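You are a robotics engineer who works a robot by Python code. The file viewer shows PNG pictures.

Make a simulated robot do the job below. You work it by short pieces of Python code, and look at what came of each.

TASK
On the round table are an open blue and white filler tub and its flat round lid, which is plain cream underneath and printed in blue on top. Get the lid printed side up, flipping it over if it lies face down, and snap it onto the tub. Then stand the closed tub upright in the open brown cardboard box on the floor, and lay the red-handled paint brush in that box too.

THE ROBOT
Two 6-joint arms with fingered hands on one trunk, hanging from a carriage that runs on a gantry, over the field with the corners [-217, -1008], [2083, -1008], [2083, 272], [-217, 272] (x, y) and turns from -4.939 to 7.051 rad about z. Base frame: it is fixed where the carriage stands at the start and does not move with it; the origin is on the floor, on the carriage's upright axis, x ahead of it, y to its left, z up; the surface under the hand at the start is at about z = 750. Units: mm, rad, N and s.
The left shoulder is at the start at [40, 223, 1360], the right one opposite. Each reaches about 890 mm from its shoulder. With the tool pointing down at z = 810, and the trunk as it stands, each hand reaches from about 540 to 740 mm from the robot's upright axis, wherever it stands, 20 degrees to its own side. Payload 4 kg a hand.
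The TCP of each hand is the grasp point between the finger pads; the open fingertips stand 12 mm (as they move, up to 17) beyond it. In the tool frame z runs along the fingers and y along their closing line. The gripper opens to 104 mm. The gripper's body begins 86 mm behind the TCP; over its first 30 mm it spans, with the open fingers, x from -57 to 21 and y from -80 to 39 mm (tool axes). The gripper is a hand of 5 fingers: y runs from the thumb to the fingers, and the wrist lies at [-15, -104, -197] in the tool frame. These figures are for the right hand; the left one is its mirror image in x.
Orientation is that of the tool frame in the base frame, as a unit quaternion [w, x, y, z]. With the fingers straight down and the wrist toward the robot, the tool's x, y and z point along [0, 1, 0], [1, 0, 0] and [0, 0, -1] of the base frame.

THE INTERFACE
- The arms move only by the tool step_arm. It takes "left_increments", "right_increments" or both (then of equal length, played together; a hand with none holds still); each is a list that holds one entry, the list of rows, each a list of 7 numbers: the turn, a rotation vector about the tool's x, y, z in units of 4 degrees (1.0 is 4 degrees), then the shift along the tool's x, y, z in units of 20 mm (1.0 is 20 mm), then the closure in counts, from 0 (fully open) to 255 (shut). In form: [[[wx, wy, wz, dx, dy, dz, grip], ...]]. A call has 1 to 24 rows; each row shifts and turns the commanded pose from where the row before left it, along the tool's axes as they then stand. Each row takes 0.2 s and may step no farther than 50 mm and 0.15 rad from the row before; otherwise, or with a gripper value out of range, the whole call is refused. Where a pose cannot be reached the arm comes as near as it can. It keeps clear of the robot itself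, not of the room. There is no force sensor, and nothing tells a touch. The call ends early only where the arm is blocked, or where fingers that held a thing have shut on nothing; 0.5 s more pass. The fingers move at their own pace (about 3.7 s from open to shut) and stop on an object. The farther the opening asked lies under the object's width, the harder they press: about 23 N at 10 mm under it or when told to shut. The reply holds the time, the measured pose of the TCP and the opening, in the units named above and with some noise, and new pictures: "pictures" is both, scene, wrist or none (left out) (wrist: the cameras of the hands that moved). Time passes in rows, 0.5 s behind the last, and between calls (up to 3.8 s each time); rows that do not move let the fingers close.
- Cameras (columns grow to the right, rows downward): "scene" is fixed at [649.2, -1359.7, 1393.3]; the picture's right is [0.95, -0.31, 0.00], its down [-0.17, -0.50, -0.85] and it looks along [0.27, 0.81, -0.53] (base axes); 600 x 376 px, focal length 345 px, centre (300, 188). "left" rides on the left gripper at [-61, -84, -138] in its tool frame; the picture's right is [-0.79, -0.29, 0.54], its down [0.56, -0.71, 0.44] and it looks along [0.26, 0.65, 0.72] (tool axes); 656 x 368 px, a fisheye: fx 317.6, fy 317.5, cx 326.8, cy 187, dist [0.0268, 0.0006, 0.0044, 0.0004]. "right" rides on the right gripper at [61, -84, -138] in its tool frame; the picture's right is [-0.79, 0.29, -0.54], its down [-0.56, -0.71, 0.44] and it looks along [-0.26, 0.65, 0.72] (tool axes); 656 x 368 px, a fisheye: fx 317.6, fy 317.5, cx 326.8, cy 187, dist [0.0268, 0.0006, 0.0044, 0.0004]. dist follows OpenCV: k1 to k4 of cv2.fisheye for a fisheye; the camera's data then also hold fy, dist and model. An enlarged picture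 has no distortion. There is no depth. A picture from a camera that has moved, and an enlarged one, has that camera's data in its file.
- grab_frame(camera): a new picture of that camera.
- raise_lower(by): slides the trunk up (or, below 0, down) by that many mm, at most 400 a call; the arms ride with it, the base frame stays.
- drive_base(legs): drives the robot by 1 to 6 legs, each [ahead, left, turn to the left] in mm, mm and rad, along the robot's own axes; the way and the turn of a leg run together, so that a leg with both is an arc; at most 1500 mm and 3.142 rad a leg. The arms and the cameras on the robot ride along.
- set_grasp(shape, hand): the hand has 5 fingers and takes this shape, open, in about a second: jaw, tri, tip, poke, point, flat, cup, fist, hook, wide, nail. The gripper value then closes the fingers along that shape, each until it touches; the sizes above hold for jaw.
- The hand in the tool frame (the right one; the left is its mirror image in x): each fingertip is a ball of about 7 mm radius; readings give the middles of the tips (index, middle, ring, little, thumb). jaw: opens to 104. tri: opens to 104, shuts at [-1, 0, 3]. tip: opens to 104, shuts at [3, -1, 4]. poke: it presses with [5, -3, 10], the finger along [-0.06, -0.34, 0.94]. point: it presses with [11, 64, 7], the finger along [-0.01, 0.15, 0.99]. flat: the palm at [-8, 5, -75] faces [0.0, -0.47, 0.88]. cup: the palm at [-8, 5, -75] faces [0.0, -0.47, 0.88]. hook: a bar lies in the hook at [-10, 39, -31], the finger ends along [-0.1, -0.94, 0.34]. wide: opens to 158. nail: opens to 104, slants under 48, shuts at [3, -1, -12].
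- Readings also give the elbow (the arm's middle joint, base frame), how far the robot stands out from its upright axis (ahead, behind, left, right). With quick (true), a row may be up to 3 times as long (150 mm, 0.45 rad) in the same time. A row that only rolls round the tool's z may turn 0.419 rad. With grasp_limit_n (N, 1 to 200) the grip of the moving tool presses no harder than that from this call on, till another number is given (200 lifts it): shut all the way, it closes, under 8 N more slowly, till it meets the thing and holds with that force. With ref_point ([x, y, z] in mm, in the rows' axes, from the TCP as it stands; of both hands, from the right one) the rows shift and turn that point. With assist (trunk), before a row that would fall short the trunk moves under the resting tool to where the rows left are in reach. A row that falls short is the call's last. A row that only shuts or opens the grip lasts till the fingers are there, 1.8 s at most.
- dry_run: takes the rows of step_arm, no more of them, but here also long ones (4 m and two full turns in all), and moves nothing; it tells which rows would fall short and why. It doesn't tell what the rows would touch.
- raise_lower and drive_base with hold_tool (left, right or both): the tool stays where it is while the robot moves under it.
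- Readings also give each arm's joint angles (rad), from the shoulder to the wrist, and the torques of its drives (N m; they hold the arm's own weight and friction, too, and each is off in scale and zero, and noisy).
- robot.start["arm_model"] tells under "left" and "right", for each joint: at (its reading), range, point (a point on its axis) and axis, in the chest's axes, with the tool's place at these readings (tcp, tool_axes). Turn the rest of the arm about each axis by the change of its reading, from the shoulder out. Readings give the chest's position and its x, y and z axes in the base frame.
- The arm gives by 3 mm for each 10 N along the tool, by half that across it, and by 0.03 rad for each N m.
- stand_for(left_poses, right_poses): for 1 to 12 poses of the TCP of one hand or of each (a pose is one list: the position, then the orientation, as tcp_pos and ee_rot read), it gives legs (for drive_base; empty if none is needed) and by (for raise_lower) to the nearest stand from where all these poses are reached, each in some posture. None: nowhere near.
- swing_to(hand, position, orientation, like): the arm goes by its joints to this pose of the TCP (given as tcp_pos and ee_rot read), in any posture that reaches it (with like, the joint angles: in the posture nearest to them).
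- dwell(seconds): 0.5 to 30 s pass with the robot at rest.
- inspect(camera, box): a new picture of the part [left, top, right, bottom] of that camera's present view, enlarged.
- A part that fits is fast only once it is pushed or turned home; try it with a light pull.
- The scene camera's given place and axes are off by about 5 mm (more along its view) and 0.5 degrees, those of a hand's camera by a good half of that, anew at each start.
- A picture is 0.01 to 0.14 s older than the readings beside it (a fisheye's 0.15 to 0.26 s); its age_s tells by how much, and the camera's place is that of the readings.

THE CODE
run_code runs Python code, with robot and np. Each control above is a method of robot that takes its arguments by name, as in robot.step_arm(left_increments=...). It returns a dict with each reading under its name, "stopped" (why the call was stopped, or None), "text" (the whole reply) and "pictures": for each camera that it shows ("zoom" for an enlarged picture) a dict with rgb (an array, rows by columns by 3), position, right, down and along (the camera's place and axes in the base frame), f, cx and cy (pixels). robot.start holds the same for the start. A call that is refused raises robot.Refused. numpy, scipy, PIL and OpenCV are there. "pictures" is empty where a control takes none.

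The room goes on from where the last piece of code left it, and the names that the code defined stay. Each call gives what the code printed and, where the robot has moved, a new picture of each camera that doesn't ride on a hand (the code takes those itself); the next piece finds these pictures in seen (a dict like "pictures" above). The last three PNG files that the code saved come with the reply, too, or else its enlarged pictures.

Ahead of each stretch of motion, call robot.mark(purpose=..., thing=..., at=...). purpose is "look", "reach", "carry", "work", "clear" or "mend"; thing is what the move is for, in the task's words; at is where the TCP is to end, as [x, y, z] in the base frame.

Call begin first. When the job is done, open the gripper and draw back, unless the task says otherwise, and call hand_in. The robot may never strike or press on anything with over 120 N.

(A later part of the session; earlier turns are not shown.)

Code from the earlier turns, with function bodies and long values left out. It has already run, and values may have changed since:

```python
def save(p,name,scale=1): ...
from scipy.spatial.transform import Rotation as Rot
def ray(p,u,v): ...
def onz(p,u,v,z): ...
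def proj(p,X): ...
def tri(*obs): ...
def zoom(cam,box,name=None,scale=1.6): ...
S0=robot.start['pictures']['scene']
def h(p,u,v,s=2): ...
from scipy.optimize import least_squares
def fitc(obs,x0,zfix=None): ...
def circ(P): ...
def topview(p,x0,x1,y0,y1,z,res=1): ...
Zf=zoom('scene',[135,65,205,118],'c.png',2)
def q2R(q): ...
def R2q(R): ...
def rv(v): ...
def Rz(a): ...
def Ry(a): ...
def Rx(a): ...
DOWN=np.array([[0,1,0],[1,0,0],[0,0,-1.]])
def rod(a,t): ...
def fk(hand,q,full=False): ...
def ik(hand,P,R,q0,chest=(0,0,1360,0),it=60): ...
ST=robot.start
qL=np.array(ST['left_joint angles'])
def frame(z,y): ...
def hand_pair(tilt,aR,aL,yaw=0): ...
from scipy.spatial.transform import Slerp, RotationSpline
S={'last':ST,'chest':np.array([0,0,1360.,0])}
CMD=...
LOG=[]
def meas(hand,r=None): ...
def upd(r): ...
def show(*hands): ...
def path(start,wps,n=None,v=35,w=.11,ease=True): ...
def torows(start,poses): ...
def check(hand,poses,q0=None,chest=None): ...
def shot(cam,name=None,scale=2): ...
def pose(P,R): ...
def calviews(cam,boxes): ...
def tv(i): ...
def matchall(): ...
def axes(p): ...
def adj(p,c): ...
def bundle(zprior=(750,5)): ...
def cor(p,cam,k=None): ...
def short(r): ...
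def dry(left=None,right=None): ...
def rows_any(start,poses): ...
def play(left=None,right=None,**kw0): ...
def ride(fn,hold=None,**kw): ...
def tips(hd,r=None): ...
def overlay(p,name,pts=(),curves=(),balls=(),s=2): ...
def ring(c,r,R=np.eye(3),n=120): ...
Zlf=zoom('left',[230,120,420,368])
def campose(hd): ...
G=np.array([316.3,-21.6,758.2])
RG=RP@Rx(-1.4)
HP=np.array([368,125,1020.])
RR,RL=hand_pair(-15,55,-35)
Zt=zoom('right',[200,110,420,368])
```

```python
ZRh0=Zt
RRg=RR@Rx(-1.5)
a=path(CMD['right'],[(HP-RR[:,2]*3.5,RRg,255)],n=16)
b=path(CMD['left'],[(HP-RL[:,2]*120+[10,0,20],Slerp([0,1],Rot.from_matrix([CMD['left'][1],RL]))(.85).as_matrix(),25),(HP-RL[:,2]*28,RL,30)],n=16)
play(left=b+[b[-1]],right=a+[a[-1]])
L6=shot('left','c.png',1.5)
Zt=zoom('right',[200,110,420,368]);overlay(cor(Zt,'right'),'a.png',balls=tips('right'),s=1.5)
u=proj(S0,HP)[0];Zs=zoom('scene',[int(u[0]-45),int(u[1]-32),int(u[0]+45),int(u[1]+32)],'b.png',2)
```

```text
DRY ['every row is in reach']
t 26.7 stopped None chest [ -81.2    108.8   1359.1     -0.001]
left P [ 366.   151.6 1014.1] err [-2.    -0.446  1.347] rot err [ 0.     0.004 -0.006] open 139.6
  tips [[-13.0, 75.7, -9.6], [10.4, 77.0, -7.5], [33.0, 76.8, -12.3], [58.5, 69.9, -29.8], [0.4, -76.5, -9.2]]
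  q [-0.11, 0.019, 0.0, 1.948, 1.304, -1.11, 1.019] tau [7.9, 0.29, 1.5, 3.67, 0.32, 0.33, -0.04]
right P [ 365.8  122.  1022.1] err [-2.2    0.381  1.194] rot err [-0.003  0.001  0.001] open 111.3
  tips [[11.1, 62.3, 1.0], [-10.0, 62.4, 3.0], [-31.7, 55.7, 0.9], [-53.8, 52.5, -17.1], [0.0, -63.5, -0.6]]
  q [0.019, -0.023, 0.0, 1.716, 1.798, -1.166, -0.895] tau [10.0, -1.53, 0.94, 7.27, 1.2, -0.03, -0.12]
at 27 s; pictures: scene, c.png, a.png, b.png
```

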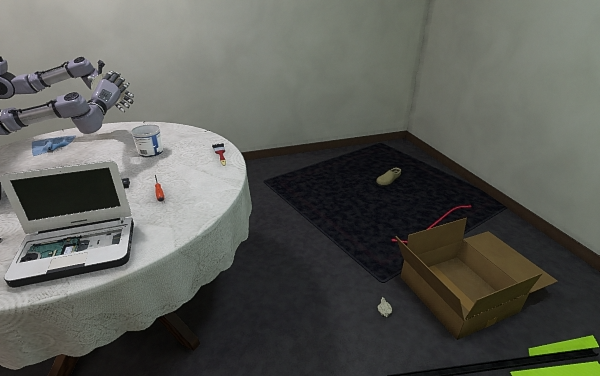

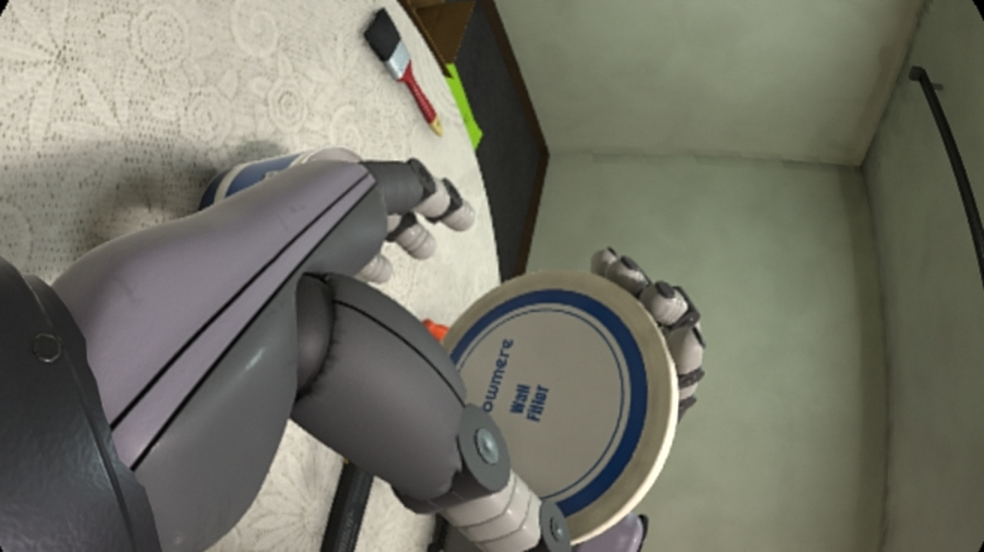

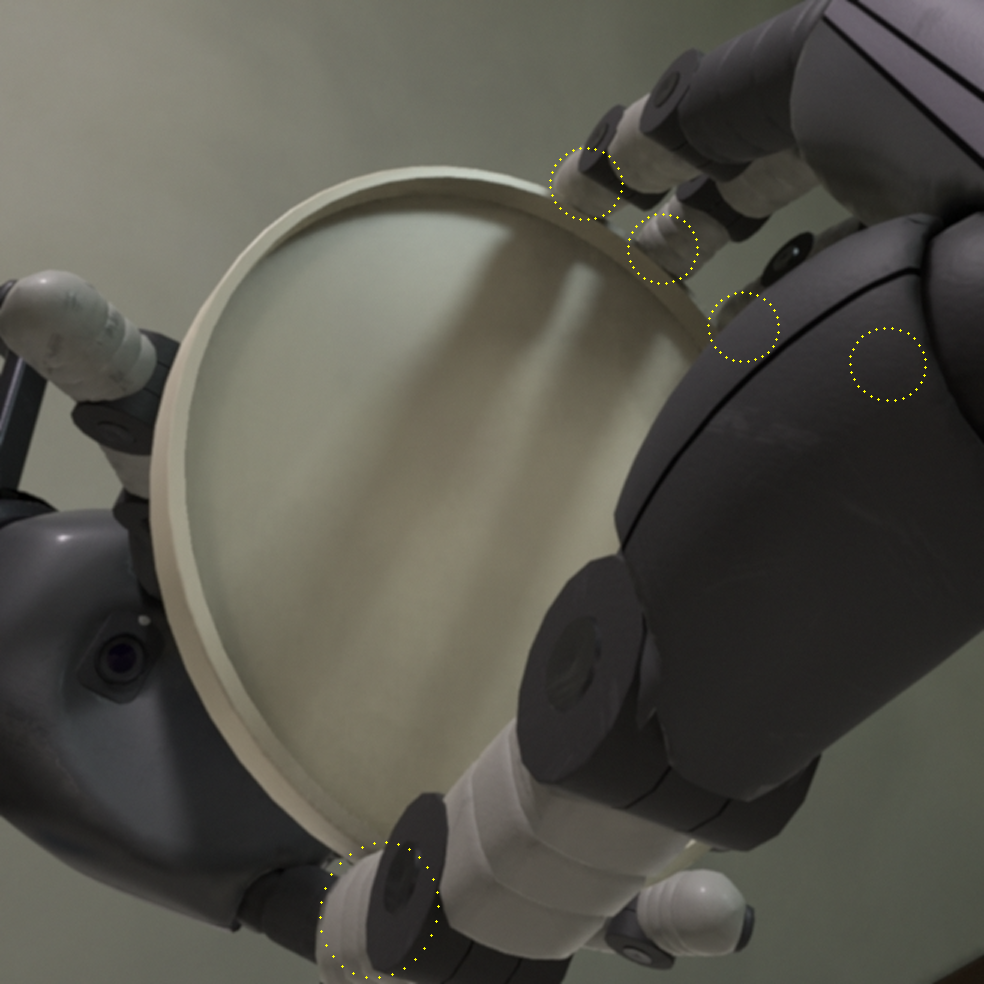

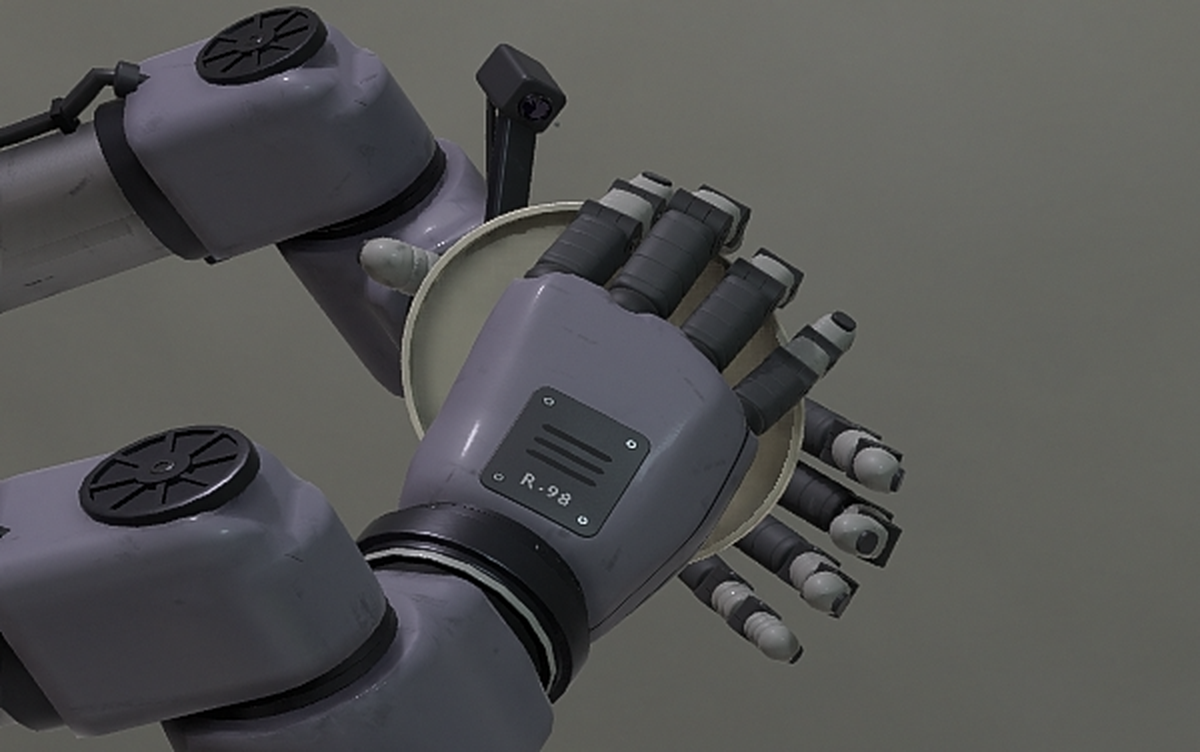

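```python
ZRh1=Zt
def fit3d(obs,c0,R0_,r,wn=0.0):
    rs=[ray(*o) for o in obs];O=np.array([a for a,b in rs]);D=np.array([b for a,b in rs])
    def f(x):
        c=c0+R0_@x[:3];n=(R0_@rv([x[3],x[4],0]))[:,2]
        X=O+D*(((c-O)@n)/(D@n))[:,None];return np.r_[np.linalg.norm(X-c,axis=1)-r,wn*x[3:5]]
    s=least_squares(f,np.zeros(5),loss='soft_l1',f_scale=.3,x_scale=[1,1,1,.02,.02]);x=s.x
    return c0+R0_@x[:3],R0_@rv([x[3],x[4],0]),float(np.sqrt(np.mean(s.fun[:-2]**2)))
from scipy.ndimage import map_coordinates,gaussian_filter1d
def snap(p,pts,cen,s=1.5,W=3):
    g=np.asarray(p['rgb']).astype(float).mean(2);out=[]
    for q in pts:
        u=np.array(h(p,*q,s)[1:]);d=np.array(q,float)-cen;d/=np.linalg.norm(d);t=np.arange(-W-2,W+2.01,.25)
        pr=np.mean([map_coordinates(g,[u[1]+t*d[1]+k*d[0],u[0]+t*d[0]-k*d[1]],order=1) for k in range(-3,4)],0)
        gr=np.abs(gaussian_filter1d(pr,2,order=1));gr[np.abs(t)>W]=0;v=u+t[gr.argmax()]*d;out.append((p,v[0],v[1]))
    return out
PR,RRm=meas('right');PL,RLm=meas('left')
pts=[(540,187),(490,172),(435,166),(380,171),(330,187),(280,217),(240,255),(205,310),(180,380),(168,460),(170,530),(183,600),(210,680),(250,750),(300,813)]
c,Rl,e=fit3d(snap(cor(ZRh1,'right'),pts,np.array([480,530])),PR,RRm@Rx(1.6),58.0,wn=10)
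print('rim circle in right tool',RRm.T@(c-PR),RRm.T@Rl[:,2],e);print('in left tool',RLm.T@(c-PL),RLm.T@Rl[:,2])
print('right tips in left tool',(tips('right')-PL)@RLm)
ZL6=zoom('left',[275,165,475,368]);overlay(cor(ZL6,'left'),'a.png',curves=[ring(c,58,Rl),ring(c+8*Rl[:,2],58,Rl)],balls=tips('right'),s=2)
overlay(cor(ZRh1,'right'),'b.png',curves=[ring(c,58,Rl),ring(c+8*Rl[:,2],58,Rl)],balls=tips('left'),s=1.5)
```

```text
rim circle in right tool [ -0.724  -6.862 -11.391] [ 0.001 -0.086  0.996] 0.17680285022287665
in left tool [ 7.061  0.683 41.912] [ 0.066 -0.002 -0.998]
right tips in left tool [[-62.269 -11.548  30.935]
 [-62.525   9.547  28.892]
 [-55.904  31.288  30.81 ]
 [-52.466  53.446  48.695]
 [ 63.475   0.244  29.99 ]]
at 27 s; pictures: a.png, b.png
```

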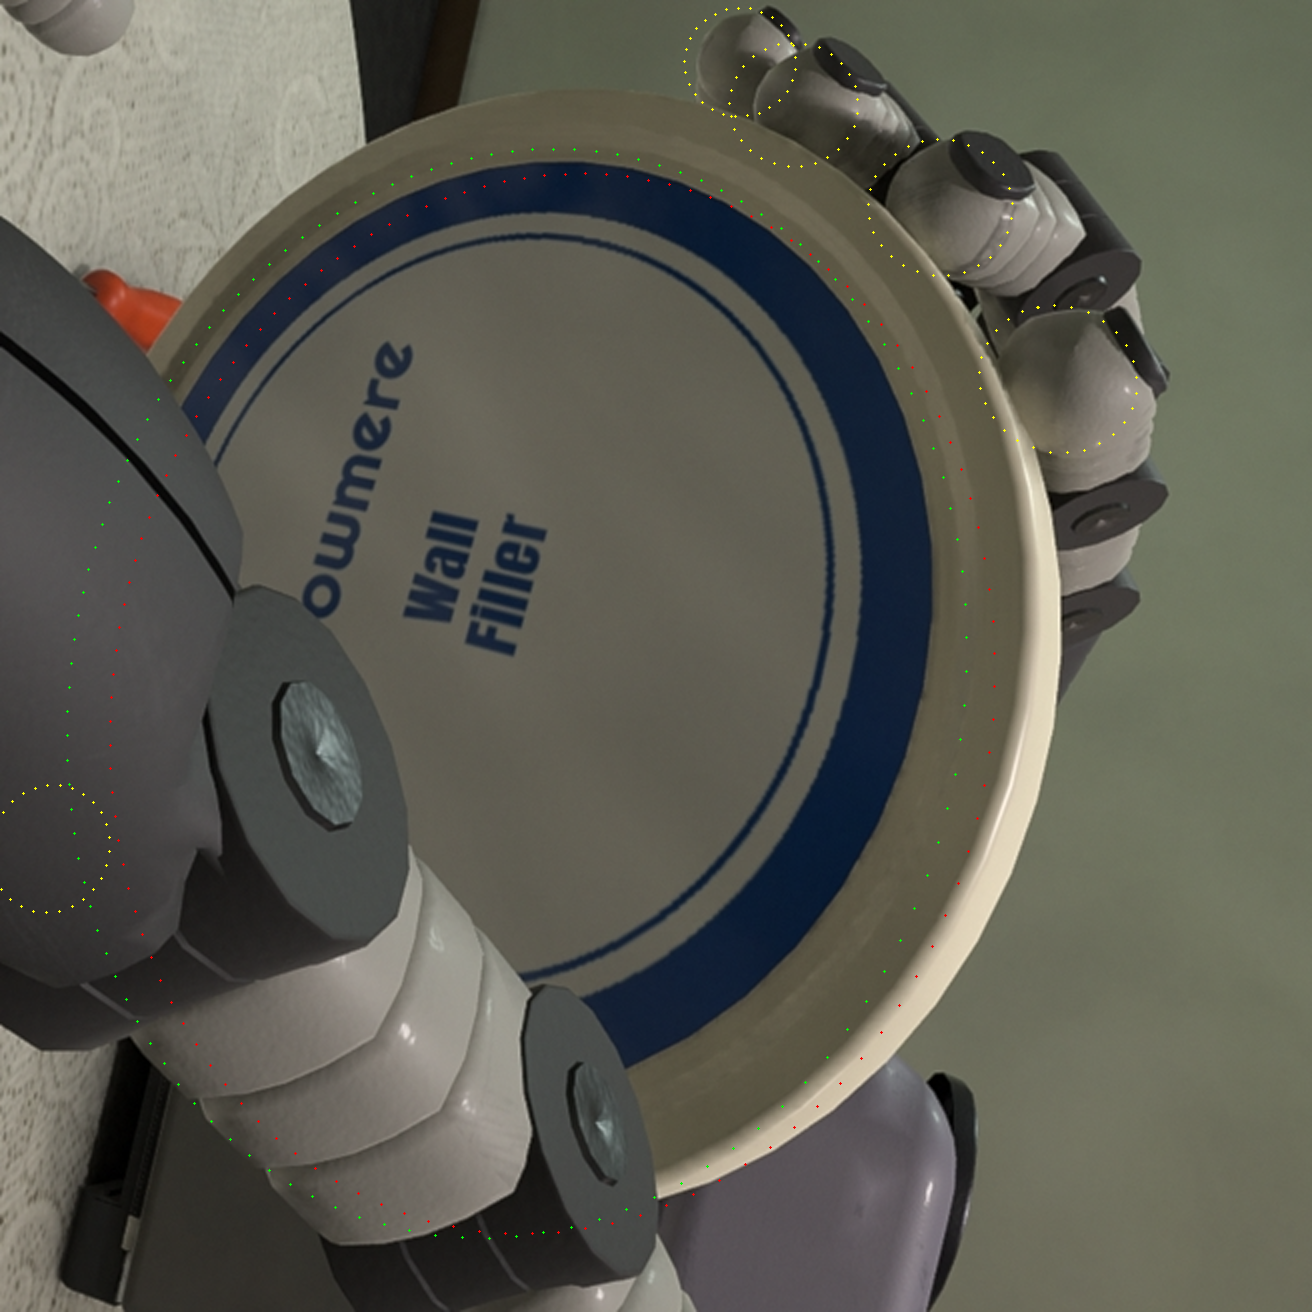

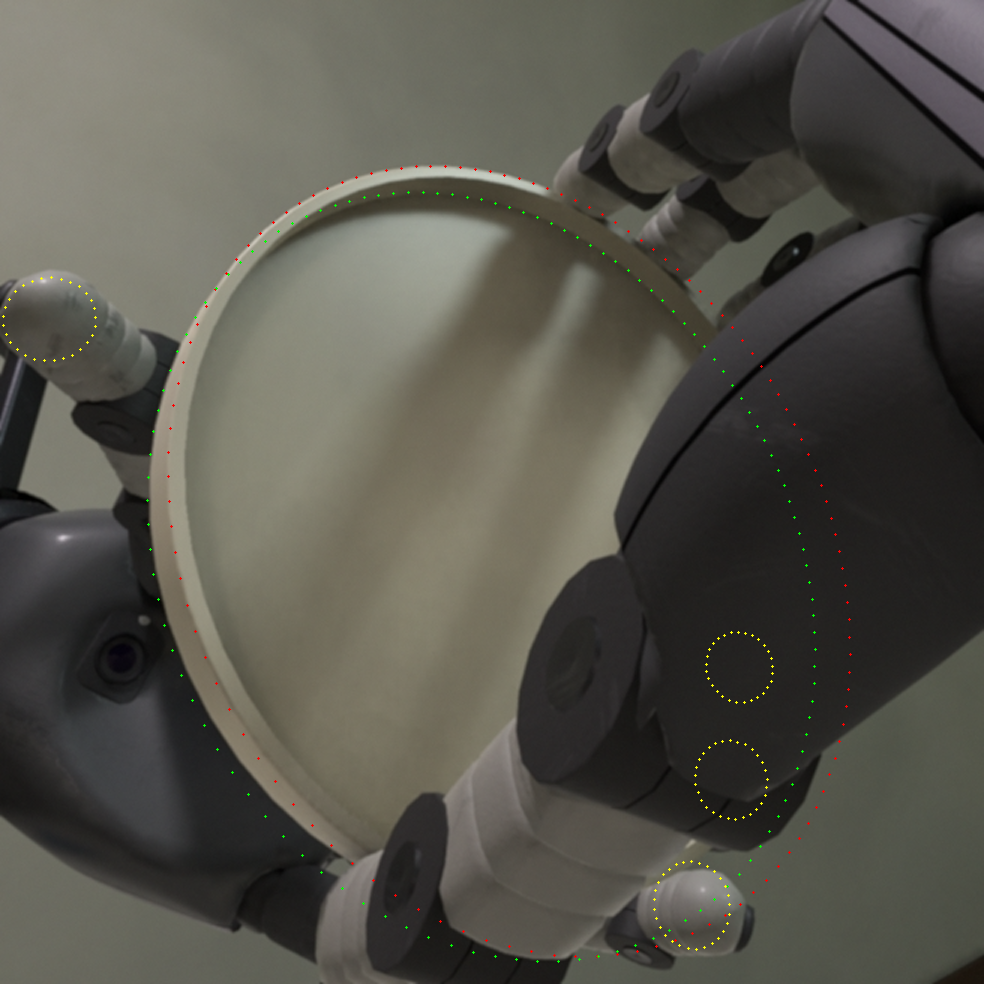

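```python
def fitj(groups,c0,R0_,wn=0.,freer=False):
    O=[];D=[];Hh=[];Rr=[];Wt=[]
    for obs,r,hh,w in groups:
        for o in obs: a,b=ray(*o);O.append(a);D.append(b);Hh.append(hh);Rr.append(r);Wt.append(w)
    O,D,Hh,Rr,Wt=map(np.array,(O,D,Hh,Rr,Wt))
    def f(x):
        n=(R0_@rv([x[3],x[4],0]))[:,2];c=c0+R0_@x[:3]+Hh[:,None]*n
        X=O+D*(((c-O)@n)/(D@n))[:,None];return np.r_[Wt*(np.linalg.norm(X-c,axis=1)-Rr-x[5]),wn*x[3:5],x[5]*(0.01 if freer else 100)]
    s=least_squares(f,np.zeros(6),loss='soft_l1',f_scale=.5,x_scale=[1,1,1,.02,.02,1]);x=s.x
    return c0+R0_@x[:3],R0_@rv([x[3],x[4],0]),(float(np.sqrt(np.mean(s.fun[:-3]**2))),x[5])
pL=cor(ZL6,'left');pR=cor(ZRh1,'right');pS=cor(Zs,'scene')
gR=snap(pR,[(540,187),(490,172),(435,166),(380,171),(330,187),(280,217),(240,255),(168,460),(170,530),(183,600)],np.array([480,530]))
gR2=snap(pR,[(150,490),(160,580),(185,660),(230,745),(290,820)],np.array([480,530]))+[h(pR,700,851,1.5)]
gL=snap(pL,[(150,351),(220,260),(300,187),(400,127),(500,97),(590,89),(670,95)],np.array([540,640]),2)
gL2=snap(pL,[(1057,700),(1045,780),(1008,890),(960,980)],np.array([540,640]),2)
gS=snap(pS,[(575,202),(520,205),(465,232),(425,280),(402,360),(412,425),(800,460),(775,510),(725,552)],np.array([602,382]),2)
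c,Rl,e=fitj([(gR,58,0,1),(gR2,57.8,7.5,.5),(gL,57.8,7.5,1),(gL2,58,0,1),(gS,58,0,.3)],PR,RRm@Rx(1.6),wn=10)
print('rim circle in right tool',RRm.T@(c-PR),RRm.T@Rl[:,2],e);print('in left tool',RLm.T@(c-PL),RLm.T@Rl[:,2])
overlay(pL,'a.png',curves=[ring(c,58,Rl),ring(c+7.5*Rl[:,2],57.8,Rl)],s=1.5)
overlay(pS,'b.png',curves=[ring(c,58,Rl),ring(c+7.5*Rl[:,2],57.8,Rl)],balls=tips('left'),s=2)
```

```text
rim circle in right tool [-0.161  0.316 -0.242] [-0.017 -0.028  0.999] (0.5973024887753257, np.float64(0.00011655799774465082))
in left tool [-0.335  0.055 30.91 ] [ 0.008  0.014 -1.   ]
at 27 s; pictures: a.png, b.png
```

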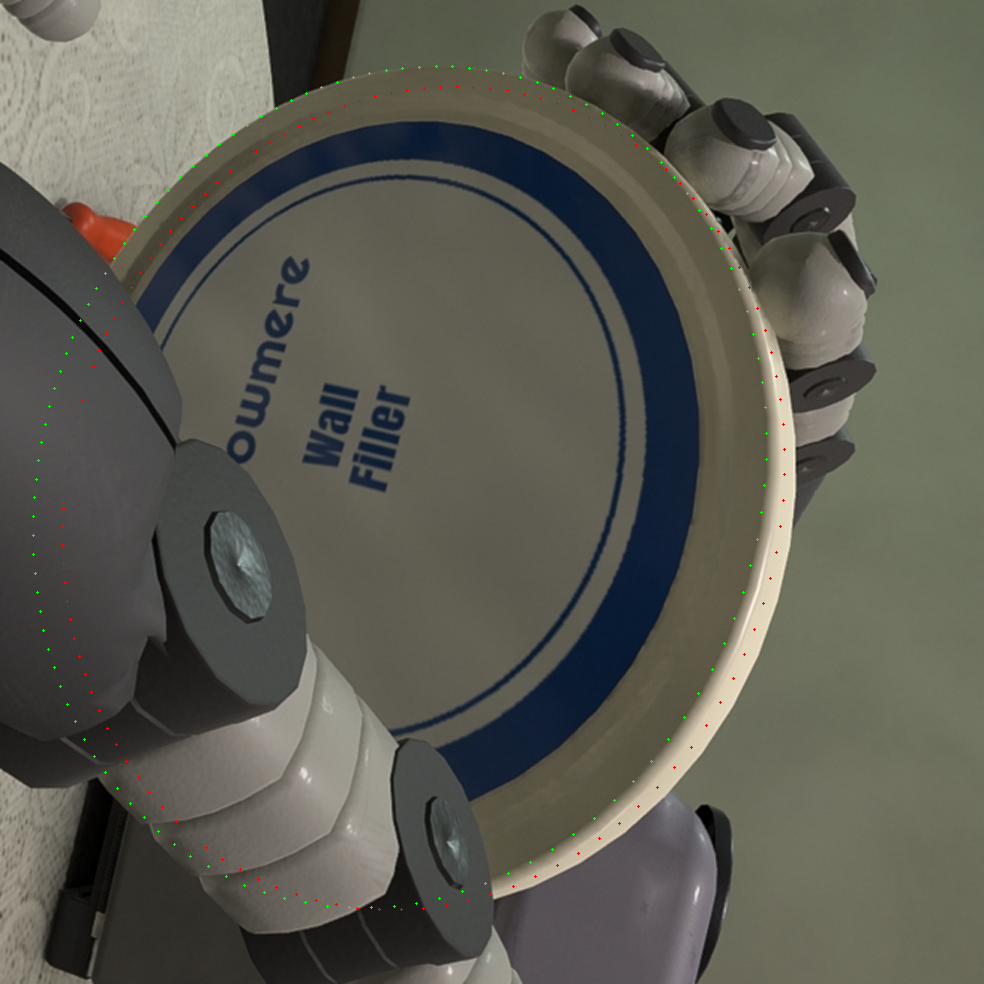

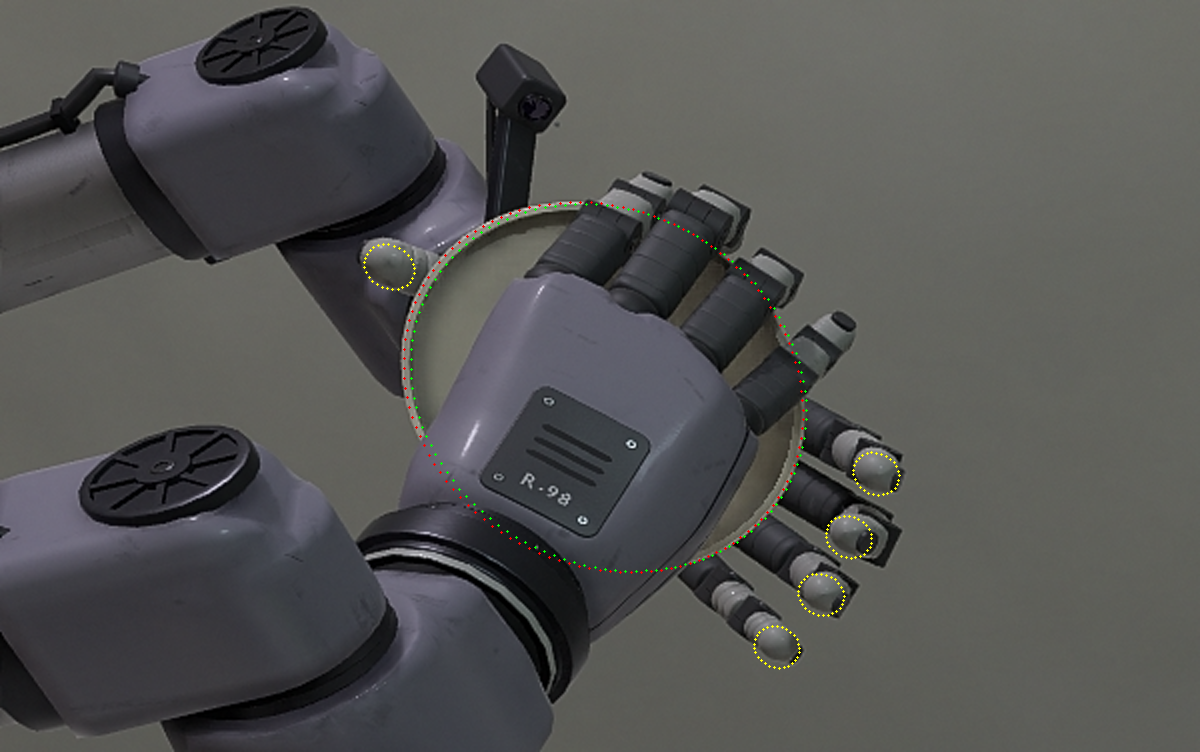

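```python
PH=CMD['left'][0]+RL@np.array([0.3,0,27.3]);RLg=RL@Rx(-.3)
robot.mark(purpose='reach',thing='lid',at=[float(x) for x in PH])
play(left=path(CMD['left'],[(PH,RLg,50)],n=4)+[(PH,RLg,255)],grasp_limit_n=7)
PL,RLm=meas('left');print('right tips in left tool',(tips('right')-PL)@RLm);show('right')
Zt=zoom('right',[200,110,420,368]);overlay(cor(Zt,'right'),'a.png',balls=tips('left'),s=1.5)
ZL7=zoom('left',[240,120,460,368]);overlay(cor(ZL7,'left'),'b.png',balls=tips('left'),s=1.5)
```

```text
DRY ['every row is in reach']
t 29.9 stopped None chest [ -81.2    108.7   1359.1     -0.002]
left P [ 369.1  125.2 1020.8] err [ 1.272 -0.413  1.219] rot err [-0.003  0.     0.002] open 106.1
  tips [[-11.3, 59.2, 2.1], [9.6, 59.3, 4.0], [31.6, 54.1, -0.7], [55.2, 56.5, -20.0], [0.2, -69.0, -2.7]]
  q [-0.108, -0.087, 0.0, 1.962, 1.199, -1.145, 1.025] tau [7.77, -3.39, 1.34, 4.07, 0.86, 0.09, -0.1]
right tips in left tool [[-60.772 -14.184   4.481]
 [-60.934   7.02    3.571]
 [-53.949  28.329   4.265]
 [-50.291  50.362  22.26 ]
 [ 66.011  -4.57    2.729]]
t 29.9 stopped None chest [ -81.2    108.7   1359.1     -0.002]
right P [ 365.4  121.9 1022.1] err [-2.6    0.281  1.194] rot err [-0.001 -0.001  0.002] open 111.4
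  tips [[10.8, 62.6, 0.7], [-10.4, 62.7, 1.7], [-31.7, 55.7, 0.9], [-53.8, 52.5, -17.1], [1.4, -64.2, -1.0]]
  q [0.019, -0.019, 0.0, 1.717, 1.799, -1.166, -0.895] tau [9.92, -1.6, 0.26, 7.51, 0.93, 0.25, -0.11]
at 30 s; pictures: scene, a.png, b.png
```

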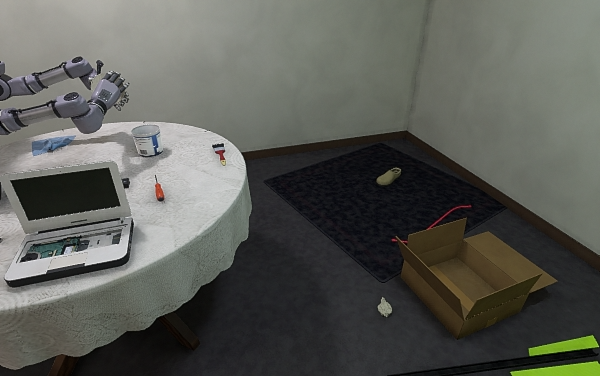

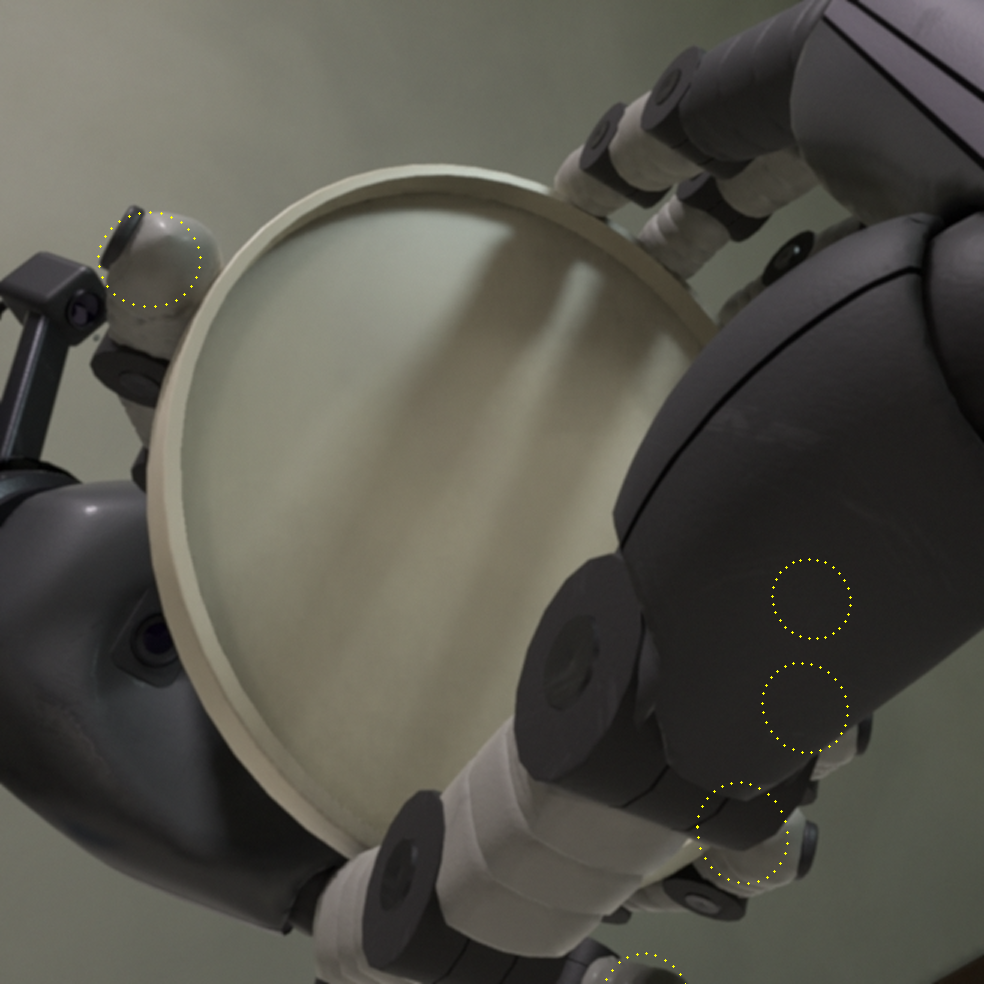

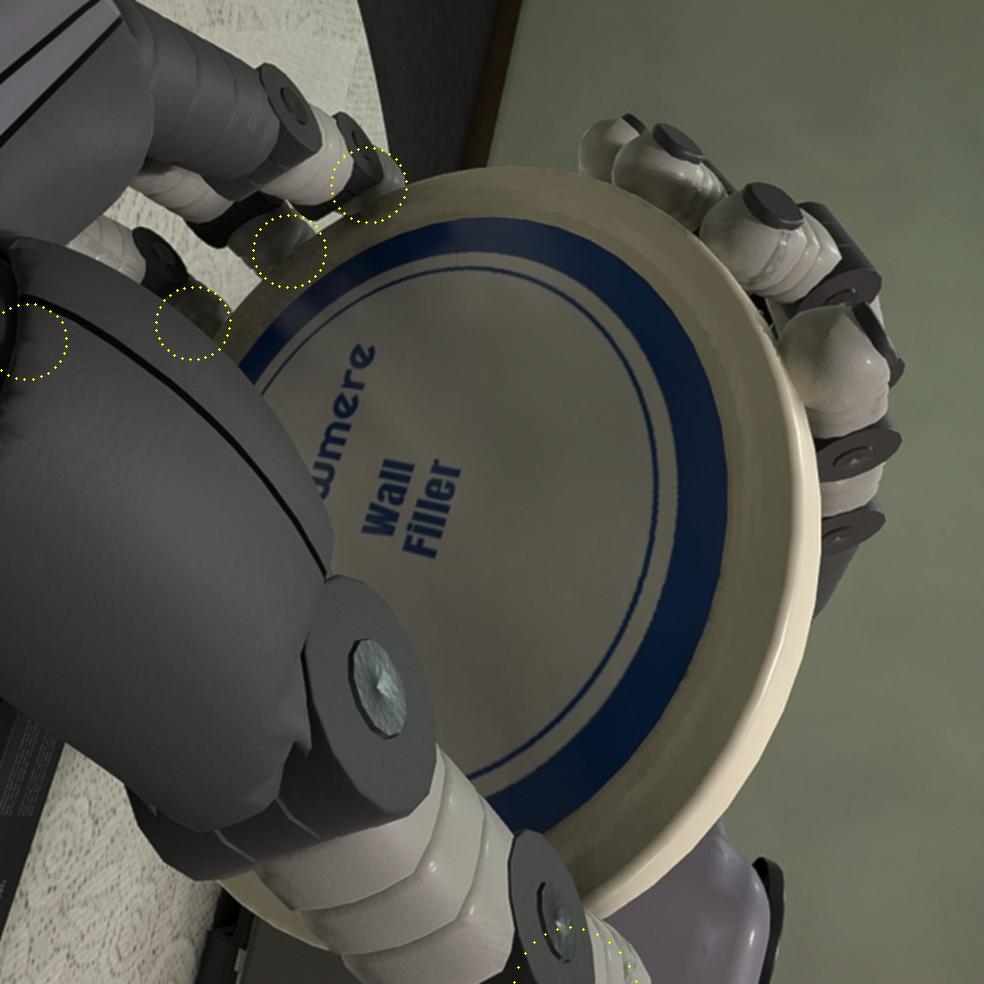

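```python
Zs7=zoom('scene',[int(u[0]-30),int(u[1]-20),int(u[0]+30),int(u[1]+20)]);pS=cor(Zs7,'scene');pR=cor(Zt,'right');pL=cor(ZL7,'left')
PR,RRm=meas('right')
gR=snap(pR,[(540,185),(490,170),(435,164),(380,169),(330,185),(280,214),(240,252),(163,460),(166,530),(179,600)],np.array([480,530]))
gR2=snap(pR,[(146,490),(156,580),(181,660),(227,745),(288,820)],np.array([480,530]))+[h(pR,700,851,1.5)]
gL=snap(pL,[(230,315),(330,225),(420,181),(500,167),(570,173),(260,917),(310,944)],np.array([440,560]))
gL2=snap(pL,[(818,590),(800,670),(765,755),(715,825)],np.array([440,560]))
c,Rl,e=fitj([(gR,58,0,1),(gR2,57.8,7.5,.5),(gL,57.8,7.5,1),(gL2,58,0,1)],PR,RRm@Rx(1.6),wn=10)
print('rim circle in right tool',RRm.T@(c-PR),RRm.T@Rl[:,2],e);print('in left tool',RLm.T@(c-PL),RLm.T@Rl[:,2])
print('left tips in lid',(tips('left')-c)@Rl);print('right tips in lid',(tips('right')-c)@Rl)
overlay(pS,'b.png',curves=[ring(c,58,Rl)],balls=tips('left'),s=2)
o,d=ray(*h(pR,168,262,1.5))
for t in np.arange(140,175,2.):
    X=(o+t*d-c)@Rl
    if abs(np.hypot(*X[:2])-64)<3: print(X,np.hypot(*X[:2]))
```

```text
rim circle in right tool [-1.163  0.284 -3.957] [-0.01  -0.037  0.999] (0.8383761562885551, np.float64(5.9731316409953856e-05))
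in left tool [ 1.629 -2.132  7.471] [ 0.009  0.014 -1.   ]
left tips in lid [[-61.27   12.884   6.128]
 [-61.362  -8.033   4.424]
 [-56.059 -29.98    9.254]
 [-58.143 -53.402  28.806]
 [ 67.005   1.627   9.198]]
right tips in lid [[ 11.989  62.445   2.235]
 [ -9.2    62.583   3.448]
 [-30.505  55.559   3.124]
 [-52.786  51.699 -14.519]
 [  2.614 -64.331   5.305]]
[ 63.311 -12.604 -14.735] 64.55313463093253
[ 63.411 -11.52  -13.057] 64.4487259203794
[ 63.511 -10.436 -11.379] 64.36256229847038
[63.611 -9.352 -9.701] 64.2947171179109
[63.711 -8.268 -8.023] 64.24524841342983
[63.811 -7.184 -6.346] 64.21419865510927
[63.911 -6.1   -4.668] 64.20159456676895
[64.011 -5.016 -2.99 ] 64.2074470112084
[64.111 -3.932 -1.312] 64.23175094345397
[64.211 -2.848  0.366] 64.27448543247999
[64.311 -1.764  2.043] 64.33561375118504
[64.411 -0.68   3.721] 64.41508353372421
[64.512  0.404  5.399] 64.51282699862941
[64.612  1.488  7.077] 64.6287612355127
[64.712  2.572  8.754] 64.76278855254887
[64.812  3.656 10.432] 64.91479688137984
[64.912  4.74  12.11 ] 65.08466023559514
[65.012  5.824 13.788] 65.27223921850957
at 30 s; pictures: b.png
```

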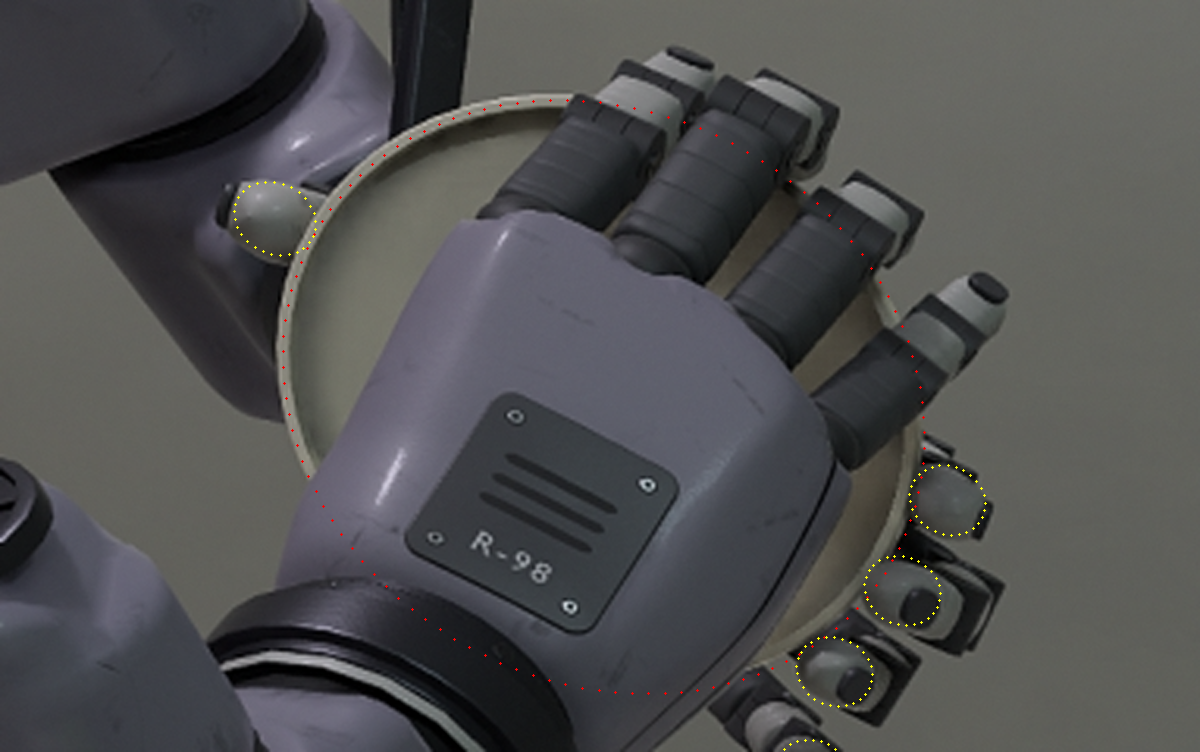

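```python
P0,R0m=meas('right',ST)
def ontool(p,u,v,xt,P,R,s=2):
    o,d=ray(*h(p,u,v,s));o=R.T@(o-P);d=R.T@d;return o+d*(xt-o[0])/d[0]
pf=cor(Zf,'scene')
for nm,q,xt in [('thumb tip',(345,650),0),('thumb IP',(356,562),-8),('thumb MP',(377,408),-10),('ring PIP',(835,452),-38),('little PIP',(748,458),-58),('little DIP',(815,536),-61),('mid PIP',(880,428),-18),('mid DIP',(910,557),-18),('little MCP',(650,305),-50)]: print(nm,ontool(pf,*q,xt,P0,R0m))
Pl,Rlq=meas('left',LOG[4]);pf=cor(Zlf,'left')
for nm,q,xt in [('idx PIP',(535,143),-19),('idx DIP',(628,205),-19),('th MP',(643,880),-10),('th IP',(870,1105),-8)]: print(nm,ontool(pf,*q,xt,Pl,Rlq))
TUB=np.array([465,91,855.])
for by in (0,-20,-40,-60):
  for yaw in (-45,-60,-75):
    ch=(-81,by,1360,0);o=[ik('left',TUB+[0,0,dz],Rz(yaw)@DOWN,qL,ch) for dz in (-40,0,60)];print(by,yaw,[(round(a[1],3),a[0][[0,1,3]]) for a in o])
```

```text
thumb tip [  0.    -58.983   2.18 ]
thumb IP [ -8.    -51.884 -19.816]
thumb MP [-10.    -40.567 -53.624]
ring PIP [-38.     52.622 -43.725]
little PIP [-58.     34.779 -49.826]
little DIP [-61.     45.666 -32.669]
mid PIP [-18.     62.959 -42.409]
mid DIP [-18.     64.862 -12.796]
little MCP [-50.     20.528 -81.482]
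idx PIP [-19.     50.742 -30.903]
idx DIP [-19.     56.363  -8.943]
th MP [-10.    -37.49  -39.195]
th IP [ -8.    -51.164  -8.278]
0 -45 [(0.0, array([ 0.302, -0.233,  1.326])), (0.0, array([ 0.3  , -0.255,  1.451])), (0.0, array([ 0.326, -0.289,  1.602]))]
0 -60 [(0.0, array([ 0.376, -0.186,  1.248])), (0.0, array([ 0.37 , -0.203,  1.381])), (0.0, array([ 0.39 , -0.23 ,  1.539]))]
0 -75 [(0.0, array([ 0.468, -0.155,  1.124])), (0.0, array([ 0.454, -0.169,  1.271])), (0.0, array([ 0.467, -0.189,  1.441]))]
-20 -45 [(0.0, array([ 0.299, -0.19 ,  1.344])), (0.0, array([ 0.298, -0.208,  1.469])), (0.0, array([ 0.324, -0.236,  1.621]))]
-20 -60 [(0.0, array([ 0.374, -0.144,  1.263])), (0.0, array([ 0.368, -0.158,  1.396])), (0.0, array([ 0.388, -0.179,  1.554]))]
-20 -75 [(0.0, array([ 0.466, -0.116,  1.136])), (0.0, array([ 0.452, -0.127,  1.283])), (0.0, array([ 0.465, -0.142,  1.454]))]
-40 -45 [(0.0, array([ 0.297, -0.145,  1.357])), (0.0, array([ 0.296, -0.16 ,  1.483])), (0.0, array([ 0.322, -0.182,  1.636]))]
-40 -60 [(0.0, array([ 0.372, -0.102,  1.273])), (0.0, array([ 0.366, -0.112,  1.406])), (0.0, array([ 0.387, -0.127,  1.566]))]
-40 -75 [(0.0, array([ 0.465, -0.076,  1.144])), (0.0, array([ 0.451, -0.083,  1.292])), (0.0, array([ 0.463, -0.093,  1.463]))]
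-60 -45 [(0.0, array([ 0.296, -0.1  ,  1.367])), (0.0, array([ 0.295, -0.11 ,  1.493])), (0.0, array([ 0.321, -0.126,  1.647]))]
-60 -60 [(0.0, array([ 0.372, -0.058,  1.279])), (0.0, array([ 0.366, -0.065,  1.413])), (0.0, array([ 0.386, -0.074,  1.574]))]
-60 -75 [(0.0, array([ 0.465, -0.036,  1.146])), (0.0, array([ 0.451, -0.04 ,  1.295])), (0.0, array([ 0.463, -0.044,  1.468]))]
at 30 s; pictures: none, as the robot has not moved
```

```python
Pc,Rc,_=CMD['right'];PARK=np.array([S['chest'][0]+570,S['chest'][1]-222,1055])
robot.mark(purpose='clear',thing='lid',at=[float(x) for x in PARK])
a=[(Pc,Rc,30)]+path((Pc,Rc,30),[(Pc-RR[:,2]*45,Rc,30),(PARK,DOWN,87)])
check('right',a)
PL,RLm=meas('left')
for p,r,g in a[1:9]: print(((p+np.array([[14,78,-8],[-33,77,-10],[-59,70,-30],[0,-77,-8],[61,-84,-138],[-15,-104,-197]])@r.T-PL)@RLm)[:,2])
play(right=a);show('left')
ZL8=zoom('left',[240,120,460,368]);overlay(cor(ZL8,'left'),'b.png',balls=tips('left'),s=1.5)
```

```text
right 18 rows; max err 0.000 min margin 0.231 max dq 0.17 min wrist z 976 min elbow z 1016 [ 0.464 -0.171  0.     1.844 -0.168 -1.659 -0.047]
[ 32.828  35.017  54.921  28.278 157.725 216.458]
[ 62.001  64.938  85.31   58.972 187.521 247.618]
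[ 78.682  85.52  108.216  83.093 206.246 273.116]
[ 94.982 105.76  130.61  106.086 222.62  295.76 ]
[110.822 125.535 152.341 127.795 236.562 315.395]
[126.122 144.715 173.258 148.069 248.014 331.896]
[140.793 163.169 193.209 166.763 256.932 345.162]
[154.744 180.761 212.041 183.738 263.293 355.117]
DRY ['every row is in reach']
t 35.0 stopped None chest [ -81.2    108.7   1359.1     -0.002]
right P [ 488.2 -113.1 1054.6] err [-0.6  0.2 -0.4] rot err [ 0.003  0.006 -0.001] open 101.5
  tips [[11.2, 59.1, 3.3], [-10.4, 61.1, 3.4], [-31.5, 59.1, -0.1], [-55.2, 54.5, -18.6], [0.9, -58.6, 1.4]]
  q [0.464, -0.168, 0.0, 1.843, -0.164, -1.663, -0.044] tau [15.33, -2.98, 0.16, 7.04, -0.61, 0.71, -0.08]
t 35.0 stopped None chest [ -81.2    108.7   1359.1     -0.002]
left P [ 369.3  124.9 1020.6] err [ 1.472 -0.713  1.019] rot err [-0.003  0.001  0.   ] open 116.0
  tips [[-11.4, 59.1, 3.2], [9.9, 57.9, 3.9], [31.3, 52.8, 0.2], [55.6, 58.1, -19.6], [-0.7, -70.1, -2.9]]
  q [-0.108, -0.089, 0.0, 1.963, 1.197, -1.147, 1.025] tau [7.62, -1.91, 1.34, 3.6, 0.37, 0.36, -0.03]
at 35 s; pictures: scene, b.png
```

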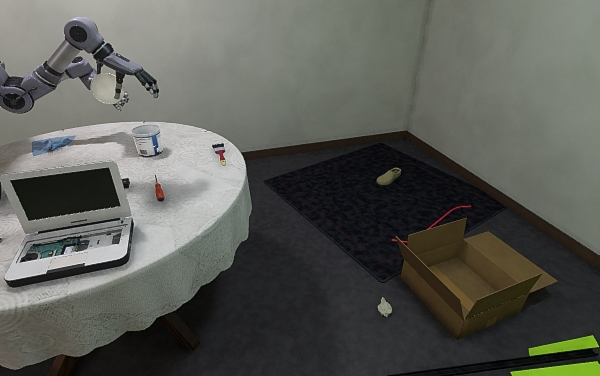

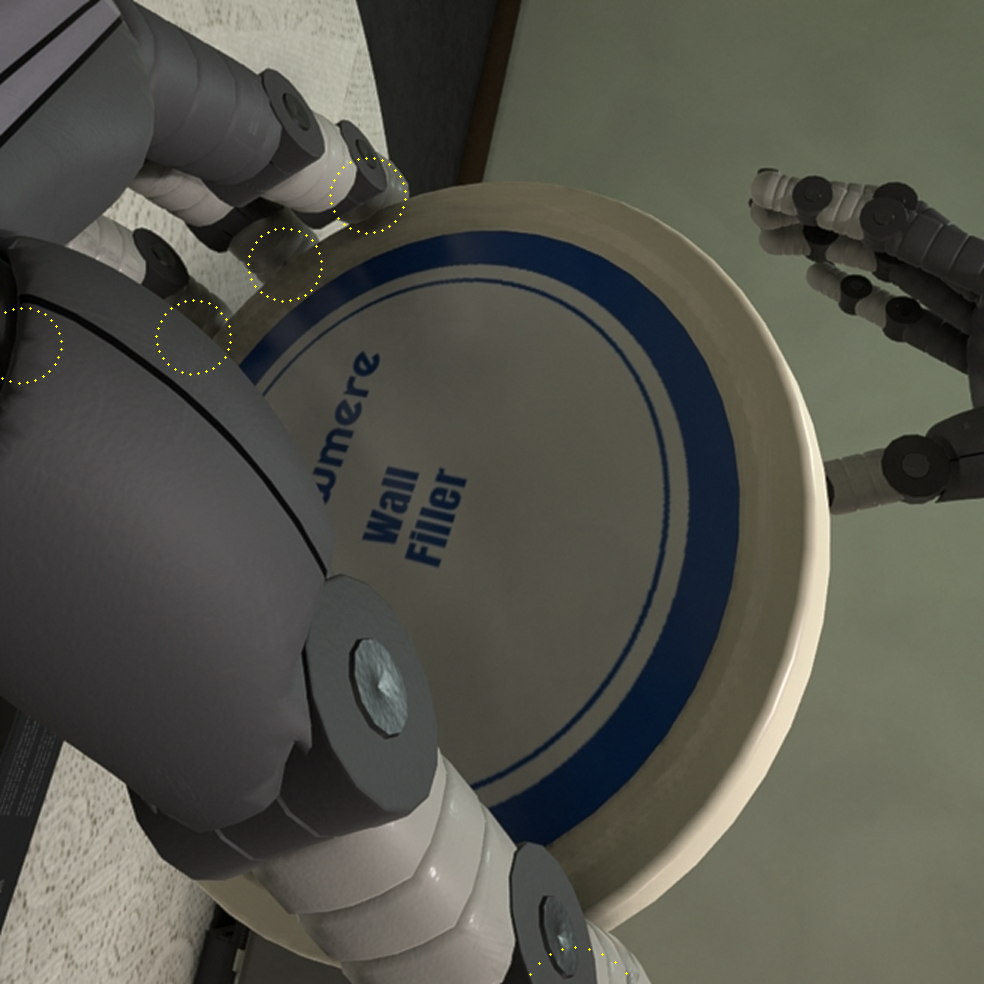

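```python
def ride(fn,hold=None,**kw):
    b={hd:meas(hd) for hd in CMD}
    r=upd(fn(**kw,**({'hold_tool':hold} if hold else {})))
    for hd in CMD:
        if hold in (hd,'both'):continue
        P,R=meas(hd);T=rv([0,0,Rot.from_matrix(R@b[hd][1].T).as_rotvec()[2]])
        CMD[hd][0]=T@(CMD[hd][0]-b[hd][0])+P;CMD[hd][1]=T@CMD[hd][1]
    show('left','right')
    if r['stopped'] or short(r): print(r['text']);raise RuntimeError('stopped')
    return r
ZS8=zoom('scene',[80,66,135,112]);ST8=dict(S['last'])
ZRb2=zoom('right',[110,60,260,200],'c.png',1.2)
robot.mark(purpose='carry',thing='lid',at=[465,91,856])
ride(robot.drive_base,hold='left',legs=[[0,-150,0]])
LP=Rz(-65)@DOWN
a=path(CMD['left'],[([445,105,945],Slerp([0,1],Rot.from_matrix([CMD['left'][1],LP]))(.8).as_matrix(),255),([466,88,888],LP,255)],n=18)
check('left',a)
print('lowest',[round((p+np.array([[0,-80,8],[0,70,11],[62,0,8],[-60,0,8],[45,50,8],[62,66,-15],[45,-50,8]])@r.T)[:,2].min()) for p,r,g in a])
play(left=a+[a[-1]])
ZL9=zoom('left',[240,120,500,368],'a.png',2);ZS9=zoom('scene',[115,104,175,146],'b.png',2)
```

```text
t 38.6 stopped None chest [ -81.3    -40.2   1359.9     -0.002]
left P [ 369.   125.6 1020.3] err [ 1.172 -0.013  0.719] rot err [-0.003  0.001  0.   ] open 116.9
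  tips [[-11.4, 59.1, 3.2], [9.9, 57.9, 3.9], [31.3, 52.8, 0.2], [55.6, 58.1, -19.6], [-0.7, -70.1, -2.9]]
  q [-0.117, 0.483, 0.0, 1.878, 1.78, -0.944, 0.939] tau [6.6, 7.15, 1.45, 3.12, 0.31, 0.32, -0.01]
right P [ 488.4 -262.9 1054.5] err [-0.6    0.199 -0.4  ] rot err [ 0.003  0.003 -0.001] open 105.0
  tips [[11.1, 58.0, 3.3], [-9.4, 59.2, 3.7], [-31.5, 59.1, -0.1], [-55.2, 54.5, -18.6], [0.9, -60.1, 2.1]]
  q [0.464, -0.168, 0.0, 1.843, -0.162, -1.662, -0.044] tau [15.5, -2.57, 0.4, 7.12, -0.5, 0.71, -0.08]
left 18 rows; max err 0.000 min margin 0.290 max dq 0.15 min wrist z 1019 min elbow z 1053 [ 0.402 -0.112  0.     1.462  0.465 -1.551 -1.039]
lowest [931, 932, 933, 934, 935, 937, 938, 935, 931, 927, 923, 920, 917, 914, 909, 898, 886, 877]
DRY ['every row is in reach']
time_s: 42.9
left_tcp_pos: [466.4, 87.9, 889.4]
left_ee_rot: [0.0, 0.977, 0.214, 0.001]
left_opening: 93.8
left_shape: wide
left_fingertips: [[-10.3, 48.5, 5.5], [10.1, 44.7, 4.3], [30.4, 41.7, -0.2], [53.8, 53.4, -17.0], [-0.2, -59.6, 2.4]]
left_joint angles: [0.405, -0.113, 0.0, 1.464, 0.464, -1.557, -1.042]
left_joint torques: [15.96, -2.78, 1.41, 3.31, -0.14, 0.32, 0.12]
left_elbow: [122.2, 145.0, 1056.3]
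right_tcp_pos: [488.4, -262.6, 1054.5]
right_ee_rot: [-0.002, 0.707, 0.707, 0.0]
right_opening: 105.0
right_shape: wide
right_fingertips: [[11.1, 58.0, 3.3], [-9.4, 59.2, 3.7], [-31.5, 59.1, -0.1], [-55.2, 54.5, -18.6], [0.9, -60.1, 2.1]]
right_joint angles: [0.464, -0.168, 0.0, 1.843, -0.162, -1.662, -0.044]
right_joint torques: [15.94, -1.63, 0.29, 6.92, -0.51, 0.76, -0.03]
right_elbow: [134.1, -207.6, 1069.9]
left joints allow a turn about the tool's z of: [1.396, -0.349]
trunk travel left (down, up): [-613.0, 187.0]
robot x, y, heading: [-79.9, -39.0, -0.001]
stands out: [646.0, 94.0, 284.0, 287.0]
chest position: [-81.3, -40.1, 1359.9]
chest axes: [[1.0, -0.0015, 0.0], [0.0015, 1.0, 0.0], [0.0, 0.0, 1.0]]
stopped in row 19 (left hand): the held thing left the tool; the commanded pose is now the measured one
Traceback (most recent call last):
  File "code35", line 20, in <module>
    play(left=a+[a[-1]])
    ~~~~^^^^^^^^^^^^^^^^
  File "code16", line 20, in play
    if r['stopped'] or short(r): print(r['text']);raise RuntimeError('stopped or short')
                                                  ^^^^^^^^^^^^^^^^^^^^^^^^^^^^^^^^^^^^^^
RuntimeError: stopped or short
at 43 s; pictures: scene, c.png
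```

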